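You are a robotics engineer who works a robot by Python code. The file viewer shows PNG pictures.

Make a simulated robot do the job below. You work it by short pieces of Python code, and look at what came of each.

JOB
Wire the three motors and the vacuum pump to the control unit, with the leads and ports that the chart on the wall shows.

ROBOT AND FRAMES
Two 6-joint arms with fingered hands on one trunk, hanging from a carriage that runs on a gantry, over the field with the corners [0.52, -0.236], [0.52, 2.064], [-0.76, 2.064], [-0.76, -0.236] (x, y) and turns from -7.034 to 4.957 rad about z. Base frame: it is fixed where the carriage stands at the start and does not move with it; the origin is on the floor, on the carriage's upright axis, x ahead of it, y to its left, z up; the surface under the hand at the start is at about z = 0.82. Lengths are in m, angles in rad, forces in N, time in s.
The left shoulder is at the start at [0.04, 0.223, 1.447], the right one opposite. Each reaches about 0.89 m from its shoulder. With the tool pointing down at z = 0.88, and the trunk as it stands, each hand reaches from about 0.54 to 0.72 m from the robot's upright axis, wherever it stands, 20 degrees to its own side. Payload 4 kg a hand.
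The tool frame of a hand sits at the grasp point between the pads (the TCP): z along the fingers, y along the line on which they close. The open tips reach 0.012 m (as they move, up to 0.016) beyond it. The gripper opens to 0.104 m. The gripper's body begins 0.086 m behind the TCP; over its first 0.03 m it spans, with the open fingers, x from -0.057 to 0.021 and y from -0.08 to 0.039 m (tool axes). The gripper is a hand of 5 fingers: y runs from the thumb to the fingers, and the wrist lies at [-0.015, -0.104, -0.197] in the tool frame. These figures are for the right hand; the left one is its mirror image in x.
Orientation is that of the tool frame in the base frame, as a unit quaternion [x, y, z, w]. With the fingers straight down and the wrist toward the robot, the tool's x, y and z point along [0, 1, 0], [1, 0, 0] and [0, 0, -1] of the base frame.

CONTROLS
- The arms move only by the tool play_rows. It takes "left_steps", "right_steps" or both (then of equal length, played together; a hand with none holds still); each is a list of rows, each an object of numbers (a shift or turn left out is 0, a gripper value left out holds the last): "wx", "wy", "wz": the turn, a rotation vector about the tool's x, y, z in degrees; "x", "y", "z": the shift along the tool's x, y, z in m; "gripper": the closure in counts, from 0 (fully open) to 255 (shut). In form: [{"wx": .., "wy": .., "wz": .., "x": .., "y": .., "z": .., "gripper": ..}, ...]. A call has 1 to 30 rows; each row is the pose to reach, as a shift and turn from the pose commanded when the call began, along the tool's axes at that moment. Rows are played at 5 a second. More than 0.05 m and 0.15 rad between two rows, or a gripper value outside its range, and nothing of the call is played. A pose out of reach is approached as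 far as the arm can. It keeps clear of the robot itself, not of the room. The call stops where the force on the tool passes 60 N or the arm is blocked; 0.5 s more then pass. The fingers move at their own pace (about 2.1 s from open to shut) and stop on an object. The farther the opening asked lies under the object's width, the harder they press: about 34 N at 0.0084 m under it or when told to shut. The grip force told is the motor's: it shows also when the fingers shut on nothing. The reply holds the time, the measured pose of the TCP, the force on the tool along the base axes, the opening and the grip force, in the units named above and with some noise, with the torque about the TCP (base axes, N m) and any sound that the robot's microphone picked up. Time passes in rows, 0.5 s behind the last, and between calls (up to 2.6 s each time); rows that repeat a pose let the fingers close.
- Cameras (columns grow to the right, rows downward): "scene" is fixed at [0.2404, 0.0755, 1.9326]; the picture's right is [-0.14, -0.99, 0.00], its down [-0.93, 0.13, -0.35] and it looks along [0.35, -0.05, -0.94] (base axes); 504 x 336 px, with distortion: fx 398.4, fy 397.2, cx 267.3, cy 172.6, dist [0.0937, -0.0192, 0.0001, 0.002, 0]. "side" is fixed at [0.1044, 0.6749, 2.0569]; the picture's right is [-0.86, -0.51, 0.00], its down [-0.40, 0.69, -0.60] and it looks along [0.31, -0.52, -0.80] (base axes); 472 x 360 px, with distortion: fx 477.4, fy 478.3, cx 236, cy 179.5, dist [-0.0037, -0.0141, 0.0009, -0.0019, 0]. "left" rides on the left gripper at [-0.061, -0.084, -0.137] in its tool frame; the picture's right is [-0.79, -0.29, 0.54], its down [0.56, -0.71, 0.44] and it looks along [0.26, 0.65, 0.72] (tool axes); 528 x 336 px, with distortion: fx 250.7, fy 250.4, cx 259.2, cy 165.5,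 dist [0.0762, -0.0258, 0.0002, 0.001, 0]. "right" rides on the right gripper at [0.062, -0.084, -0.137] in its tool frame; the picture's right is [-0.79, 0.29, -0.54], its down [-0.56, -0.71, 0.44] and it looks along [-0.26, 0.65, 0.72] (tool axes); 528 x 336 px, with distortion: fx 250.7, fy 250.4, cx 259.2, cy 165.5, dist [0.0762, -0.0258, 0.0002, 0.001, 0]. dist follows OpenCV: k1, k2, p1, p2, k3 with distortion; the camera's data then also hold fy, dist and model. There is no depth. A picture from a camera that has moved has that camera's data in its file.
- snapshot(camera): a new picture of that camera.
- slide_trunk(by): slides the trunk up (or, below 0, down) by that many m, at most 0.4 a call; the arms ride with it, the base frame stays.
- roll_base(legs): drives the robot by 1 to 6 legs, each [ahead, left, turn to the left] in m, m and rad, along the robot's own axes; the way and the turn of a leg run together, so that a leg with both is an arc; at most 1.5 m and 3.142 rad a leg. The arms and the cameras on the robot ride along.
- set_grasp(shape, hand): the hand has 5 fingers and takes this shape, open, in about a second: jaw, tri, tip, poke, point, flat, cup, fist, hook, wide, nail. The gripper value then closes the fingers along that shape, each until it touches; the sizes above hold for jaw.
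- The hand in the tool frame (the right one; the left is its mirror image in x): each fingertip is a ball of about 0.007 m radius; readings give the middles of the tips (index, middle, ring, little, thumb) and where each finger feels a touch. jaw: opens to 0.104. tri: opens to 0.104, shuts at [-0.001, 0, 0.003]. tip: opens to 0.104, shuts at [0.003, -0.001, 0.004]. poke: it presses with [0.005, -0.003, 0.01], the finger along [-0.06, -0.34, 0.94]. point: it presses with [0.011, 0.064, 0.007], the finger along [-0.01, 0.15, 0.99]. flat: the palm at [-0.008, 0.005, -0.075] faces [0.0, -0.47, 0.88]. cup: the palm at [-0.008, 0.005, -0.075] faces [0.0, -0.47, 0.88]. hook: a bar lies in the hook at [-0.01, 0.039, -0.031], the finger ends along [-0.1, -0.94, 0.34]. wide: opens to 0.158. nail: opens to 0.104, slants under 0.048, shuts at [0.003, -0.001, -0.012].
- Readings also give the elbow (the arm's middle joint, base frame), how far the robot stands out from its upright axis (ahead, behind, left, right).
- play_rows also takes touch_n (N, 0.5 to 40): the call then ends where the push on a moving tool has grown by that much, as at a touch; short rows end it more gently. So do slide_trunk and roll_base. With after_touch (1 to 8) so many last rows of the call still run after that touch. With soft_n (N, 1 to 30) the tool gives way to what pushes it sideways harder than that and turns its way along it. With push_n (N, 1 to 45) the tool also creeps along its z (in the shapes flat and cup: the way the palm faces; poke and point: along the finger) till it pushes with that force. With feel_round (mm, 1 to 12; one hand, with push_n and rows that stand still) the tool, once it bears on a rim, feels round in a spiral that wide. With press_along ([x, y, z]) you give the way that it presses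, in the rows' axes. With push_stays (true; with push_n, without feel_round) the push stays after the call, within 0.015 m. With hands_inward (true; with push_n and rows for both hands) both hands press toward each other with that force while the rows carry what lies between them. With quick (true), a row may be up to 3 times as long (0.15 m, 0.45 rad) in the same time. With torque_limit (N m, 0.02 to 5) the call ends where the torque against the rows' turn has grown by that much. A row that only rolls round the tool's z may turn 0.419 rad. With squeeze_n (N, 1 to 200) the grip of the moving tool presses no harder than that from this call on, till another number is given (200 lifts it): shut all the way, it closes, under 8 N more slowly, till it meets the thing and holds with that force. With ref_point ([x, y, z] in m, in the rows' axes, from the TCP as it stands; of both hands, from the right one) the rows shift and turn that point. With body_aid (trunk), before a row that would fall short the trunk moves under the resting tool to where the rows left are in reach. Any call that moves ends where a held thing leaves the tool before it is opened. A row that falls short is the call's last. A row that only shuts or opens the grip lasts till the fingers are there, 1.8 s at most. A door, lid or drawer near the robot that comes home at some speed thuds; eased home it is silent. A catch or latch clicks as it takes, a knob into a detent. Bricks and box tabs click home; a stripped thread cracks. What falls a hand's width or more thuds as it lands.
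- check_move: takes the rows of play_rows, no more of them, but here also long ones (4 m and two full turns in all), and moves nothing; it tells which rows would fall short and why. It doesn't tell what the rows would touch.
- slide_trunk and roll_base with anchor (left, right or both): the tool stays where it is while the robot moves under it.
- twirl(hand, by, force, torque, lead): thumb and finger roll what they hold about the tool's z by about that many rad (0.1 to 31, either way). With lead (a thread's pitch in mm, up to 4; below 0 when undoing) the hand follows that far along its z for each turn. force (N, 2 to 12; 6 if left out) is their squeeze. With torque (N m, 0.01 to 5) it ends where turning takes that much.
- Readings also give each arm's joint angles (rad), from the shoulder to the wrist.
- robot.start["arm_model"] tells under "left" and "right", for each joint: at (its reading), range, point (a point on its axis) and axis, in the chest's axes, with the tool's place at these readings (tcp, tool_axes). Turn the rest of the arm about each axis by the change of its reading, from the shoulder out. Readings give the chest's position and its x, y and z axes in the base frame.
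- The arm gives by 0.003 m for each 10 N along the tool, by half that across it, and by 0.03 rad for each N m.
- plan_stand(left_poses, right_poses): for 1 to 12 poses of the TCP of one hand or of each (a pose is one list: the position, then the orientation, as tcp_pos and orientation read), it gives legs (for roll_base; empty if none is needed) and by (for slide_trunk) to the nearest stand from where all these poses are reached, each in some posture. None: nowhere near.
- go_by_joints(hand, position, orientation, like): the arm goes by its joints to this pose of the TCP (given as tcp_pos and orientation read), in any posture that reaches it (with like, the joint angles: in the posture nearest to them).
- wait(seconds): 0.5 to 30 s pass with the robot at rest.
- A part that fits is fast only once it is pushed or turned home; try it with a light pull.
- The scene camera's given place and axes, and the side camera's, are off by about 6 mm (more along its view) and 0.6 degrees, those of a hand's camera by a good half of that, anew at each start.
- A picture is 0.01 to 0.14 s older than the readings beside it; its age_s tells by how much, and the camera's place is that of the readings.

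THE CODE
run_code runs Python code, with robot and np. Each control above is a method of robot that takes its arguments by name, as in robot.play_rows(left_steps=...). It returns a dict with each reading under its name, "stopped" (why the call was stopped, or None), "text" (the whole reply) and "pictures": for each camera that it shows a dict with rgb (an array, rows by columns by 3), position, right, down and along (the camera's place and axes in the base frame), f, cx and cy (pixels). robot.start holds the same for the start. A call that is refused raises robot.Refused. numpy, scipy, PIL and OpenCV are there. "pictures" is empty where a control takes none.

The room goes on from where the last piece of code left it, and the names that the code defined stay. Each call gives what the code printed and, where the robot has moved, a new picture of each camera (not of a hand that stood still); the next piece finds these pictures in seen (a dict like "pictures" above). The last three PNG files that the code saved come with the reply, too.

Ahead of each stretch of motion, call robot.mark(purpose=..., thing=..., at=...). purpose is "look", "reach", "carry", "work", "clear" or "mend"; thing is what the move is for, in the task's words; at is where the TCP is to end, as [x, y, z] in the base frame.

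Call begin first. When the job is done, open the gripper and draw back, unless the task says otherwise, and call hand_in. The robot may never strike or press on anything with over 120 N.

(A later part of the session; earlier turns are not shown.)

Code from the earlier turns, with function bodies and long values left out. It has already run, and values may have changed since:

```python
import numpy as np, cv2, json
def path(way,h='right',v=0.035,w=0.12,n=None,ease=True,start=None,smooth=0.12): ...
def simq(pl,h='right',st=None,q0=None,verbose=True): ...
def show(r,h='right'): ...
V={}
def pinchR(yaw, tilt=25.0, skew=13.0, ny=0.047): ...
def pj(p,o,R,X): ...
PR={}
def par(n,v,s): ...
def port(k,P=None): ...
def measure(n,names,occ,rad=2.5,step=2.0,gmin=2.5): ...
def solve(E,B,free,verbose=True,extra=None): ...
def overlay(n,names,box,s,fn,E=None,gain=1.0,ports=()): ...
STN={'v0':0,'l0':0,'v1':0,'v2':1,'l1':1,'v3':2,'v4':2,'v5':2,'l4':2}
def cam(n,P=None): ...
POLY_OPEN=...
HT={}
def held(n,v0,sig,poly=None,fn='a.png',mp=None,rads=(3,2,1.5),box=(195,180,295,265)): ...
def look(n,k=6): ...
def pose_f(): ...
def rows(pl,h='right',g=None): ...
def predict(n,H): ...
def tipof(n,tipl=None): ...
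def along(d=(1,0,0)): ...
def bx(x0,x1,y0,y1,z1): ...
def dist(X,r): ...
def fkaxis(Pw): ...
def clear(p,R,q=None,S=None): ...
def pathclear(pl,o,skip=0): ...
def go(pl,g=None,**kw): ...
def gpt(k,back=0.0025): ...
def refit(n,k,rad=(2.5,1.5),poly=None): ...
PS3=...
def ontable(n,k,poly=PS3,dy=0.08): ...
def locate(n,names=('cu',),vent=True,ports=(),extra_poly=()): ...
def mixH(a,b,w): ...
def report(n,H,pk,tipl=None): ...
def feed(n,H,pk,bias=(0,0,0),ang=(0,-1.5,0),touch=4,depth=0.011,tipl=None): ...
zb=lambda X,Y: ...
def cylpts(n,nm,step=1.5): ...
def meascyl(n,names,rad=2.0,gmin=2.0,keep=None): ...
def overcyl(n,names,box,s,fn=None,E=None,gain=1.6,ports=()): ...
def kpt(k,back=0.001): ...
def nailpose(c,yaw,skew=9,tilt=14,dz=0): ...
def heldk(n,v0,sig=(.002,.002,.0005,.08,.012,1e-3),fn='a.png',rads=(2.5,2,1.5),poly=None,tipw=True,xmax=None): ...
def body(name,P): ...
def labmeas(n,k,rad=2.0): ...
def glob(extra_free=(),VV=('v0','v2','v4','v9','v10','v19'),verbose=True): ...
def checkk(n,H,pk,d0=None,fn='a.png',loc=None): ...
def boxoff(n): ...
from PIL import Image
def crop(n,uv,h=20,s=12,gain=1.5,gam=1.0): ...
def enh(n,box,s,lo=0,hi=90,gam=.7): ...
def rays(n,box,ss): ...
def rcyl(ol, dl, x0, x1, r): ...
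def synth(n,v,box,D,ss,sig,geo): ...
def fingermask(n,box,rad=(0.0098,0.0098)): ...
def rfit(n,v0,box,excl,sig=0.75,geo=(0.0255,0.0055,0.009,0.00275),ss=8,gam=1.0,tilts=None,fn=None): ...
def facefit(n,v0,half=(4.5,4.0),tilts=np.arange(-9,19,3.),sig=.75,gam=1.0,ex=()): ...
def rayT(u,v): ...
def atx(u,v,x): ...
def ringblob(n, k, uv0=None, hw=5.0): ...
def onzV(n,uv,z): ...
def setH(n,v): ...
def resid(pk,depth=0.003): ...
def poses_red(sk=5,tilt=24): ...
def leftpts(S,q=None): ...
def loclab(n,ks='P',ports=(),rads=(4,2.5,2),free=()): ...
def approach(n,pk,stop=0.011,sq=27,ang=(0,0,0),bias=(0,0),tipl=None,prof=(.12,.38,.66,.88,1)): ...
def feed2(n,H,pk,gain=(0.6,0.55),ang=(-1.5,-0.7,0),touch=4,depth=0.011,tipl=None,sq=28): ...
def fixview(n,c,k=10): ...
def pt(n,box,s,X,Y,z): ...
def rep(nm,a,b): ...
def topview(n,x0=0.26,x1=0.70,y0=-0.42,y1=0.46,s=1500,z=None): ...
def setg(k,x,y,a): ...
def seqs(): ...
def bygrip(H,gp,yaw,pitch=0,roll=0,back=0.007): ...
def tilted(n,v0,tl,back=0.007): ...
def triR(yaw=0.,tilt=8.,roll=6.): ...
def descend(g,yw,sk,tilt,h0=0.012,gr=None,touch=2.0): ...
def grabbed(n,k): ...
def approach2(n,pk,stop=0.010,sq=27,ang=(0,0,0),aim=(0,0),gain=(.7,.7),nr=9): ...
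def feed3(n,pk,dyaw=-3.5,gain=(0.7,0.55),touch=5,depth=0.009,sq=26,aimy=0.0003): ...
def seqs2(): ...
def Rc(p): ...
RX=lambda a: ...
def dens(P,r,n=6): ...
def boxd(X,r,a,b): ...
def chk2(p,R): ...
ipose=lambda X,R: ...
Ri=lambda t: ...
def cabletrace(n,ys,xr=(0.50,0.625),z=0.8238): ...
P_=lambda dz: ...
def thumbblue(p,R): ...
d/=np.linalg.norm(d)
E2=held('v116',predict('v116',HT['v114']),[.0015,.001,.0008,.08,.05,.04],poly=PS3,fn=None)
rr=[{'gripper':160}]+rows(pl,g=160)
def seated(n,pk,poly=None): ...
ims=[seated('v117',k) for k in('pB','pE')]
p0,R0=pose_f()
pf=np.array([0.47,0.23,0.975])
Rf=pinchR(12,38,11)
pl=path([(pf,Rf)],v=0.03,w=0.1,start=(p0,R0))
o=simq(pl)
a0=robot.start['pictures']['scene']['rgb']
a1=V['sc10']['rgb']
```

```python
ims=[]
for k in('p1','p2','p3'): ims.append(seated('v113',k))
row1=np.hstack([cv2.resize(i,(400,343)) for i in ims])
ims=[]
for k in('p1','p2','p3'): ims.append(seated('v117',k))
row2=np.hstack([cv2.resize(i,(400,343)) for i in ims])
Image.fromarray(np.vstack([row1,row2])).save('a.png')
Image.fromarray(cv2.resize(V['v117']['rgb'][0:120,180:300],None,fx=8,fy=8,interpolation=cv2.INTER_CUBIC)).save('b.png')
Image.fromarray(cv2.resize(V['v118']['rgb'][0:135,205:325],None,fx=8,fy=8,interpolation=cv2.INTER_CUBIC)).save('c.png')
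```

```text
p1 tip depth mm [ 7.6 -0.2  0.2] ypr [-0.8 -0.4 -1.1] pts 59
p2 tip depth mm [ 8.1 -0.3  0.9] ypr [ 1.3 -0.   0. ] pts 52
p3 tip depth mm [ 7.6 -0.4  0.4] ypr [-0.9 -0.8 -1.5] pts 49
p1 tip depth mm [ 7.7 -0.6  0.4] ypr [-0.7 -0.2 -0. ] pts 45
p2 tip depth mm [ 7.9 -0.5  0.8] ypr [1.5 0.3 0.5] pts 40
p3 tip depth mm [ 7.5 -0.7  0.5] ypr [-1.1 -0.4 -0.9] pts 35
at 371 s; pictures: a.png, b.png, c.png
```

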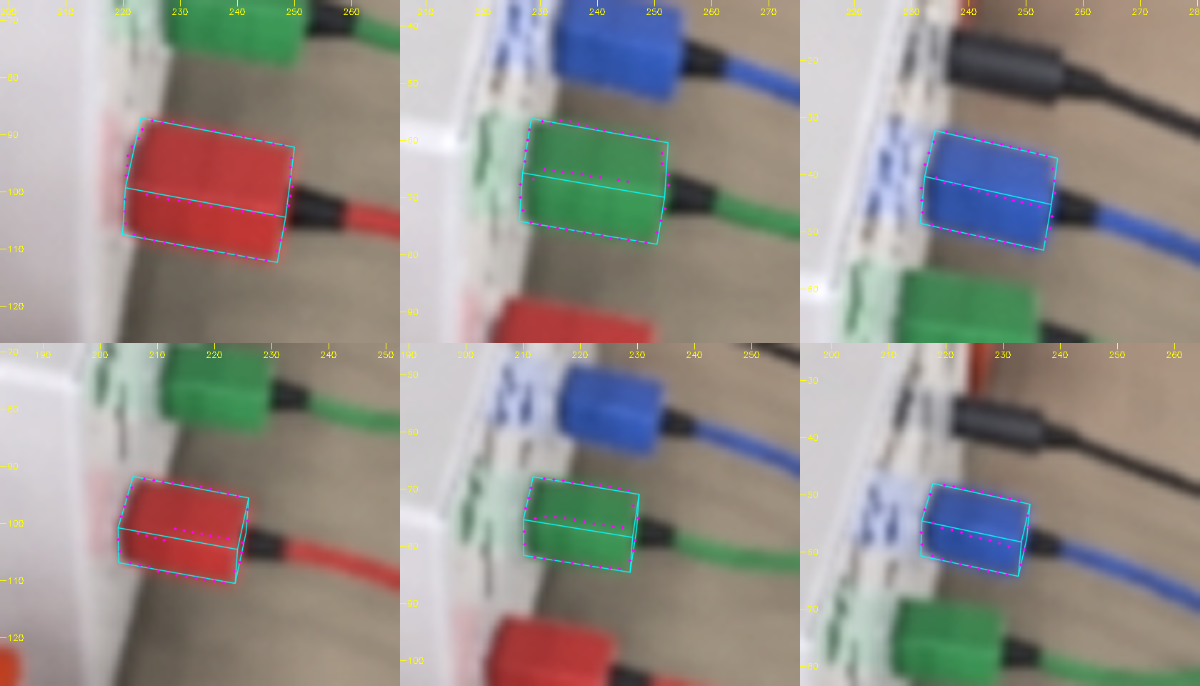

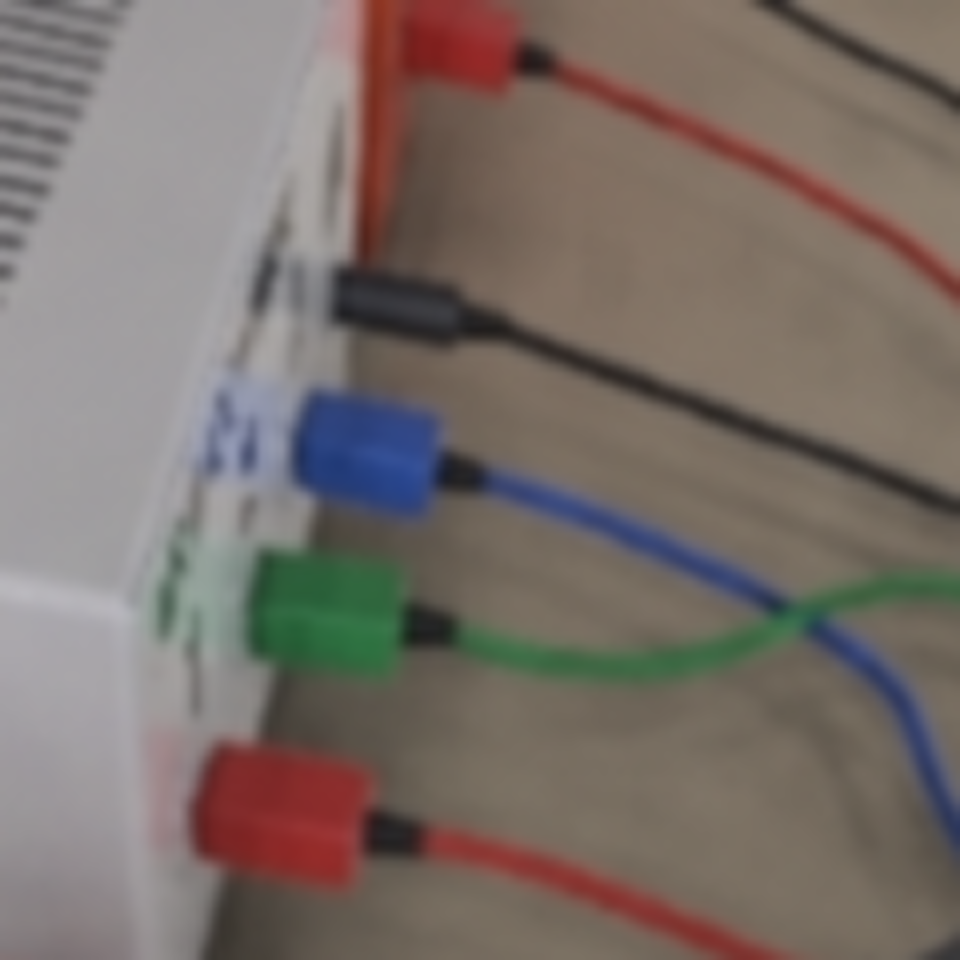

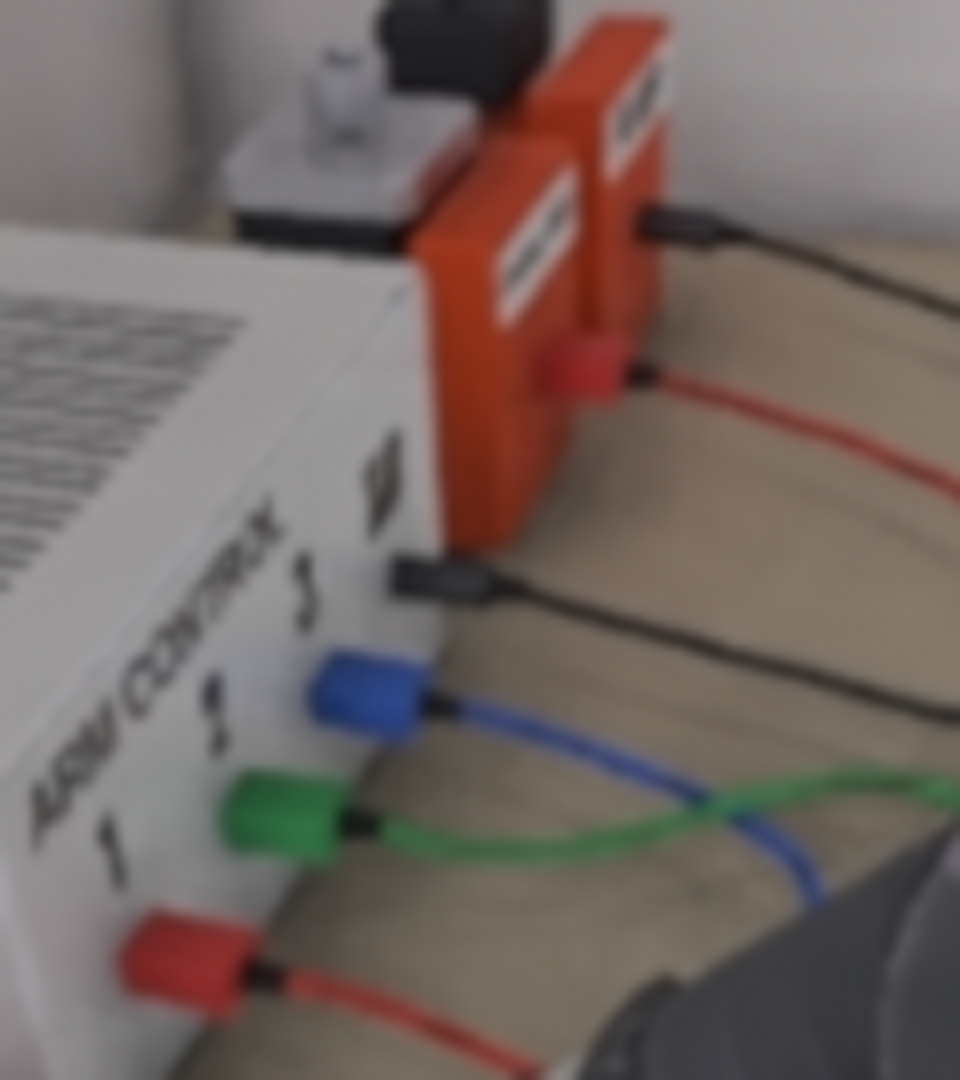

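```python
for n in ['v84','v85','v86','v87','v88','v89','v90','v91','v93','v94','v108','v109','v110','v113','v115','v117','v118']:
    if n not in V: continue
    out=[]
    for k in('p1','p2','p3'):
        o_,R_=cam(n);X=port(k)+[-0.013,0,0];xc=(X-o_)@R_
        if xc[2]<0.05: continue
        u=pj(V[n],o_,R_,X[None])[0]
        if not(20<u[0]<500 and 12<u[1]<320): continue
        if n in('v84','v85','v86','v87') and k=='p1': continue
        try:
            V[n]['poly']=POLY_OPEN
            v0=np.r_[X,0,0,0];par('h'+n,v0,[.003,.0005,.0004,.04,.02,.02])
            for rad in(3,2,1.5):
                E=measure(n,['h'+n],['h'+n],rad,step=1.5,gmin=1.5);solve(E,[],['h'+n],verbose=False)
            out.append((k,round(float((tipof(n)-port(k))[0]*1e3),1),sum(len(e[2]) for e in E)))
        except Exception as ex_: out.append((k,'-'))
    print(n,STN[n],out)
print([port(k).round(4) for k in('p1','p2','p3','pA','pS','pP','pE','pB')])
```

```text
v84 4 [('p2', 8.5, 64), ('p3', 8.0, 60)]
v85 4 [('p2', 8.2, 61), ('p3', 7.8, 56)]
v86 4 [('p2', 8.4, 59), ('p3', 8.2, 57)]
v87 4 [('p2', 8.1, 56), ('p3', 8.3, 57)]
v88 4 [('p1', 10.2, 36), ('p2', 8.7, 38), ('p3', 8.1, 48)]
v89 4 [('p1', 8.1, 32), ('p2', 8.7, 26), ('p3', 7.9, 46)]
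v90 4 [('p1', 7.9, 54), ('p2', 8.5, 37), ('p3', 8.0, 22)]
v91 5 []
v93 5 [('p1', 8.4, 51), ('p2', 8.7, 38)]
v94 5 [('p1', 7.9, 48), ('p2', 8.2, 35)]
v108 5 [('p1', 7.5, 57), ('p2', 8.4, 44), ('p3', 7.2, 47)]
v109 5 [('p1', '-'), ('p2', 8.2, 18), ('p3', 7.9, 58)]
v110 5 [('p1', 7.5, 49), ('p2', 8.2, 53), ('p3', 7.9, 52)]
v113 5 [('p1', 7.6, 59), ('p2', 8.1, 52), ('p3', 7.6, 49)]
v115 5 [('p1', 8.6, 60), ('p2', 8.5, 47), ('p3', 8.4, 48)]
v117 5 [('p1', 7.7, 45), ('p2', 7.9, 40), ('p3', 7.5, 35)]
v118 5 [('p1', 8.5, 24), ('p2', 9.3, 23), ('p3', 9.4, 19)]
[array([0.621 , 0.0139, 0.8593]), array([ 0.621 , -0.0385,  0.8587]), array([ 0.621 , -0.0906,  0.8589]), array([ 0.621 , -0.143 ,  0.8593]), array([ 0.6206, -0.2646,  0.8596]), array([ 0.6209, -0.3651,  0.8594]), array([0.6202, 0.1367, 0.8595]), array([0.6204, 0.2369, 0.8597])]
at 371 s; pictures: none, as the robot has not moved
```

Request:
hand_in()

```text
Handed in.
```

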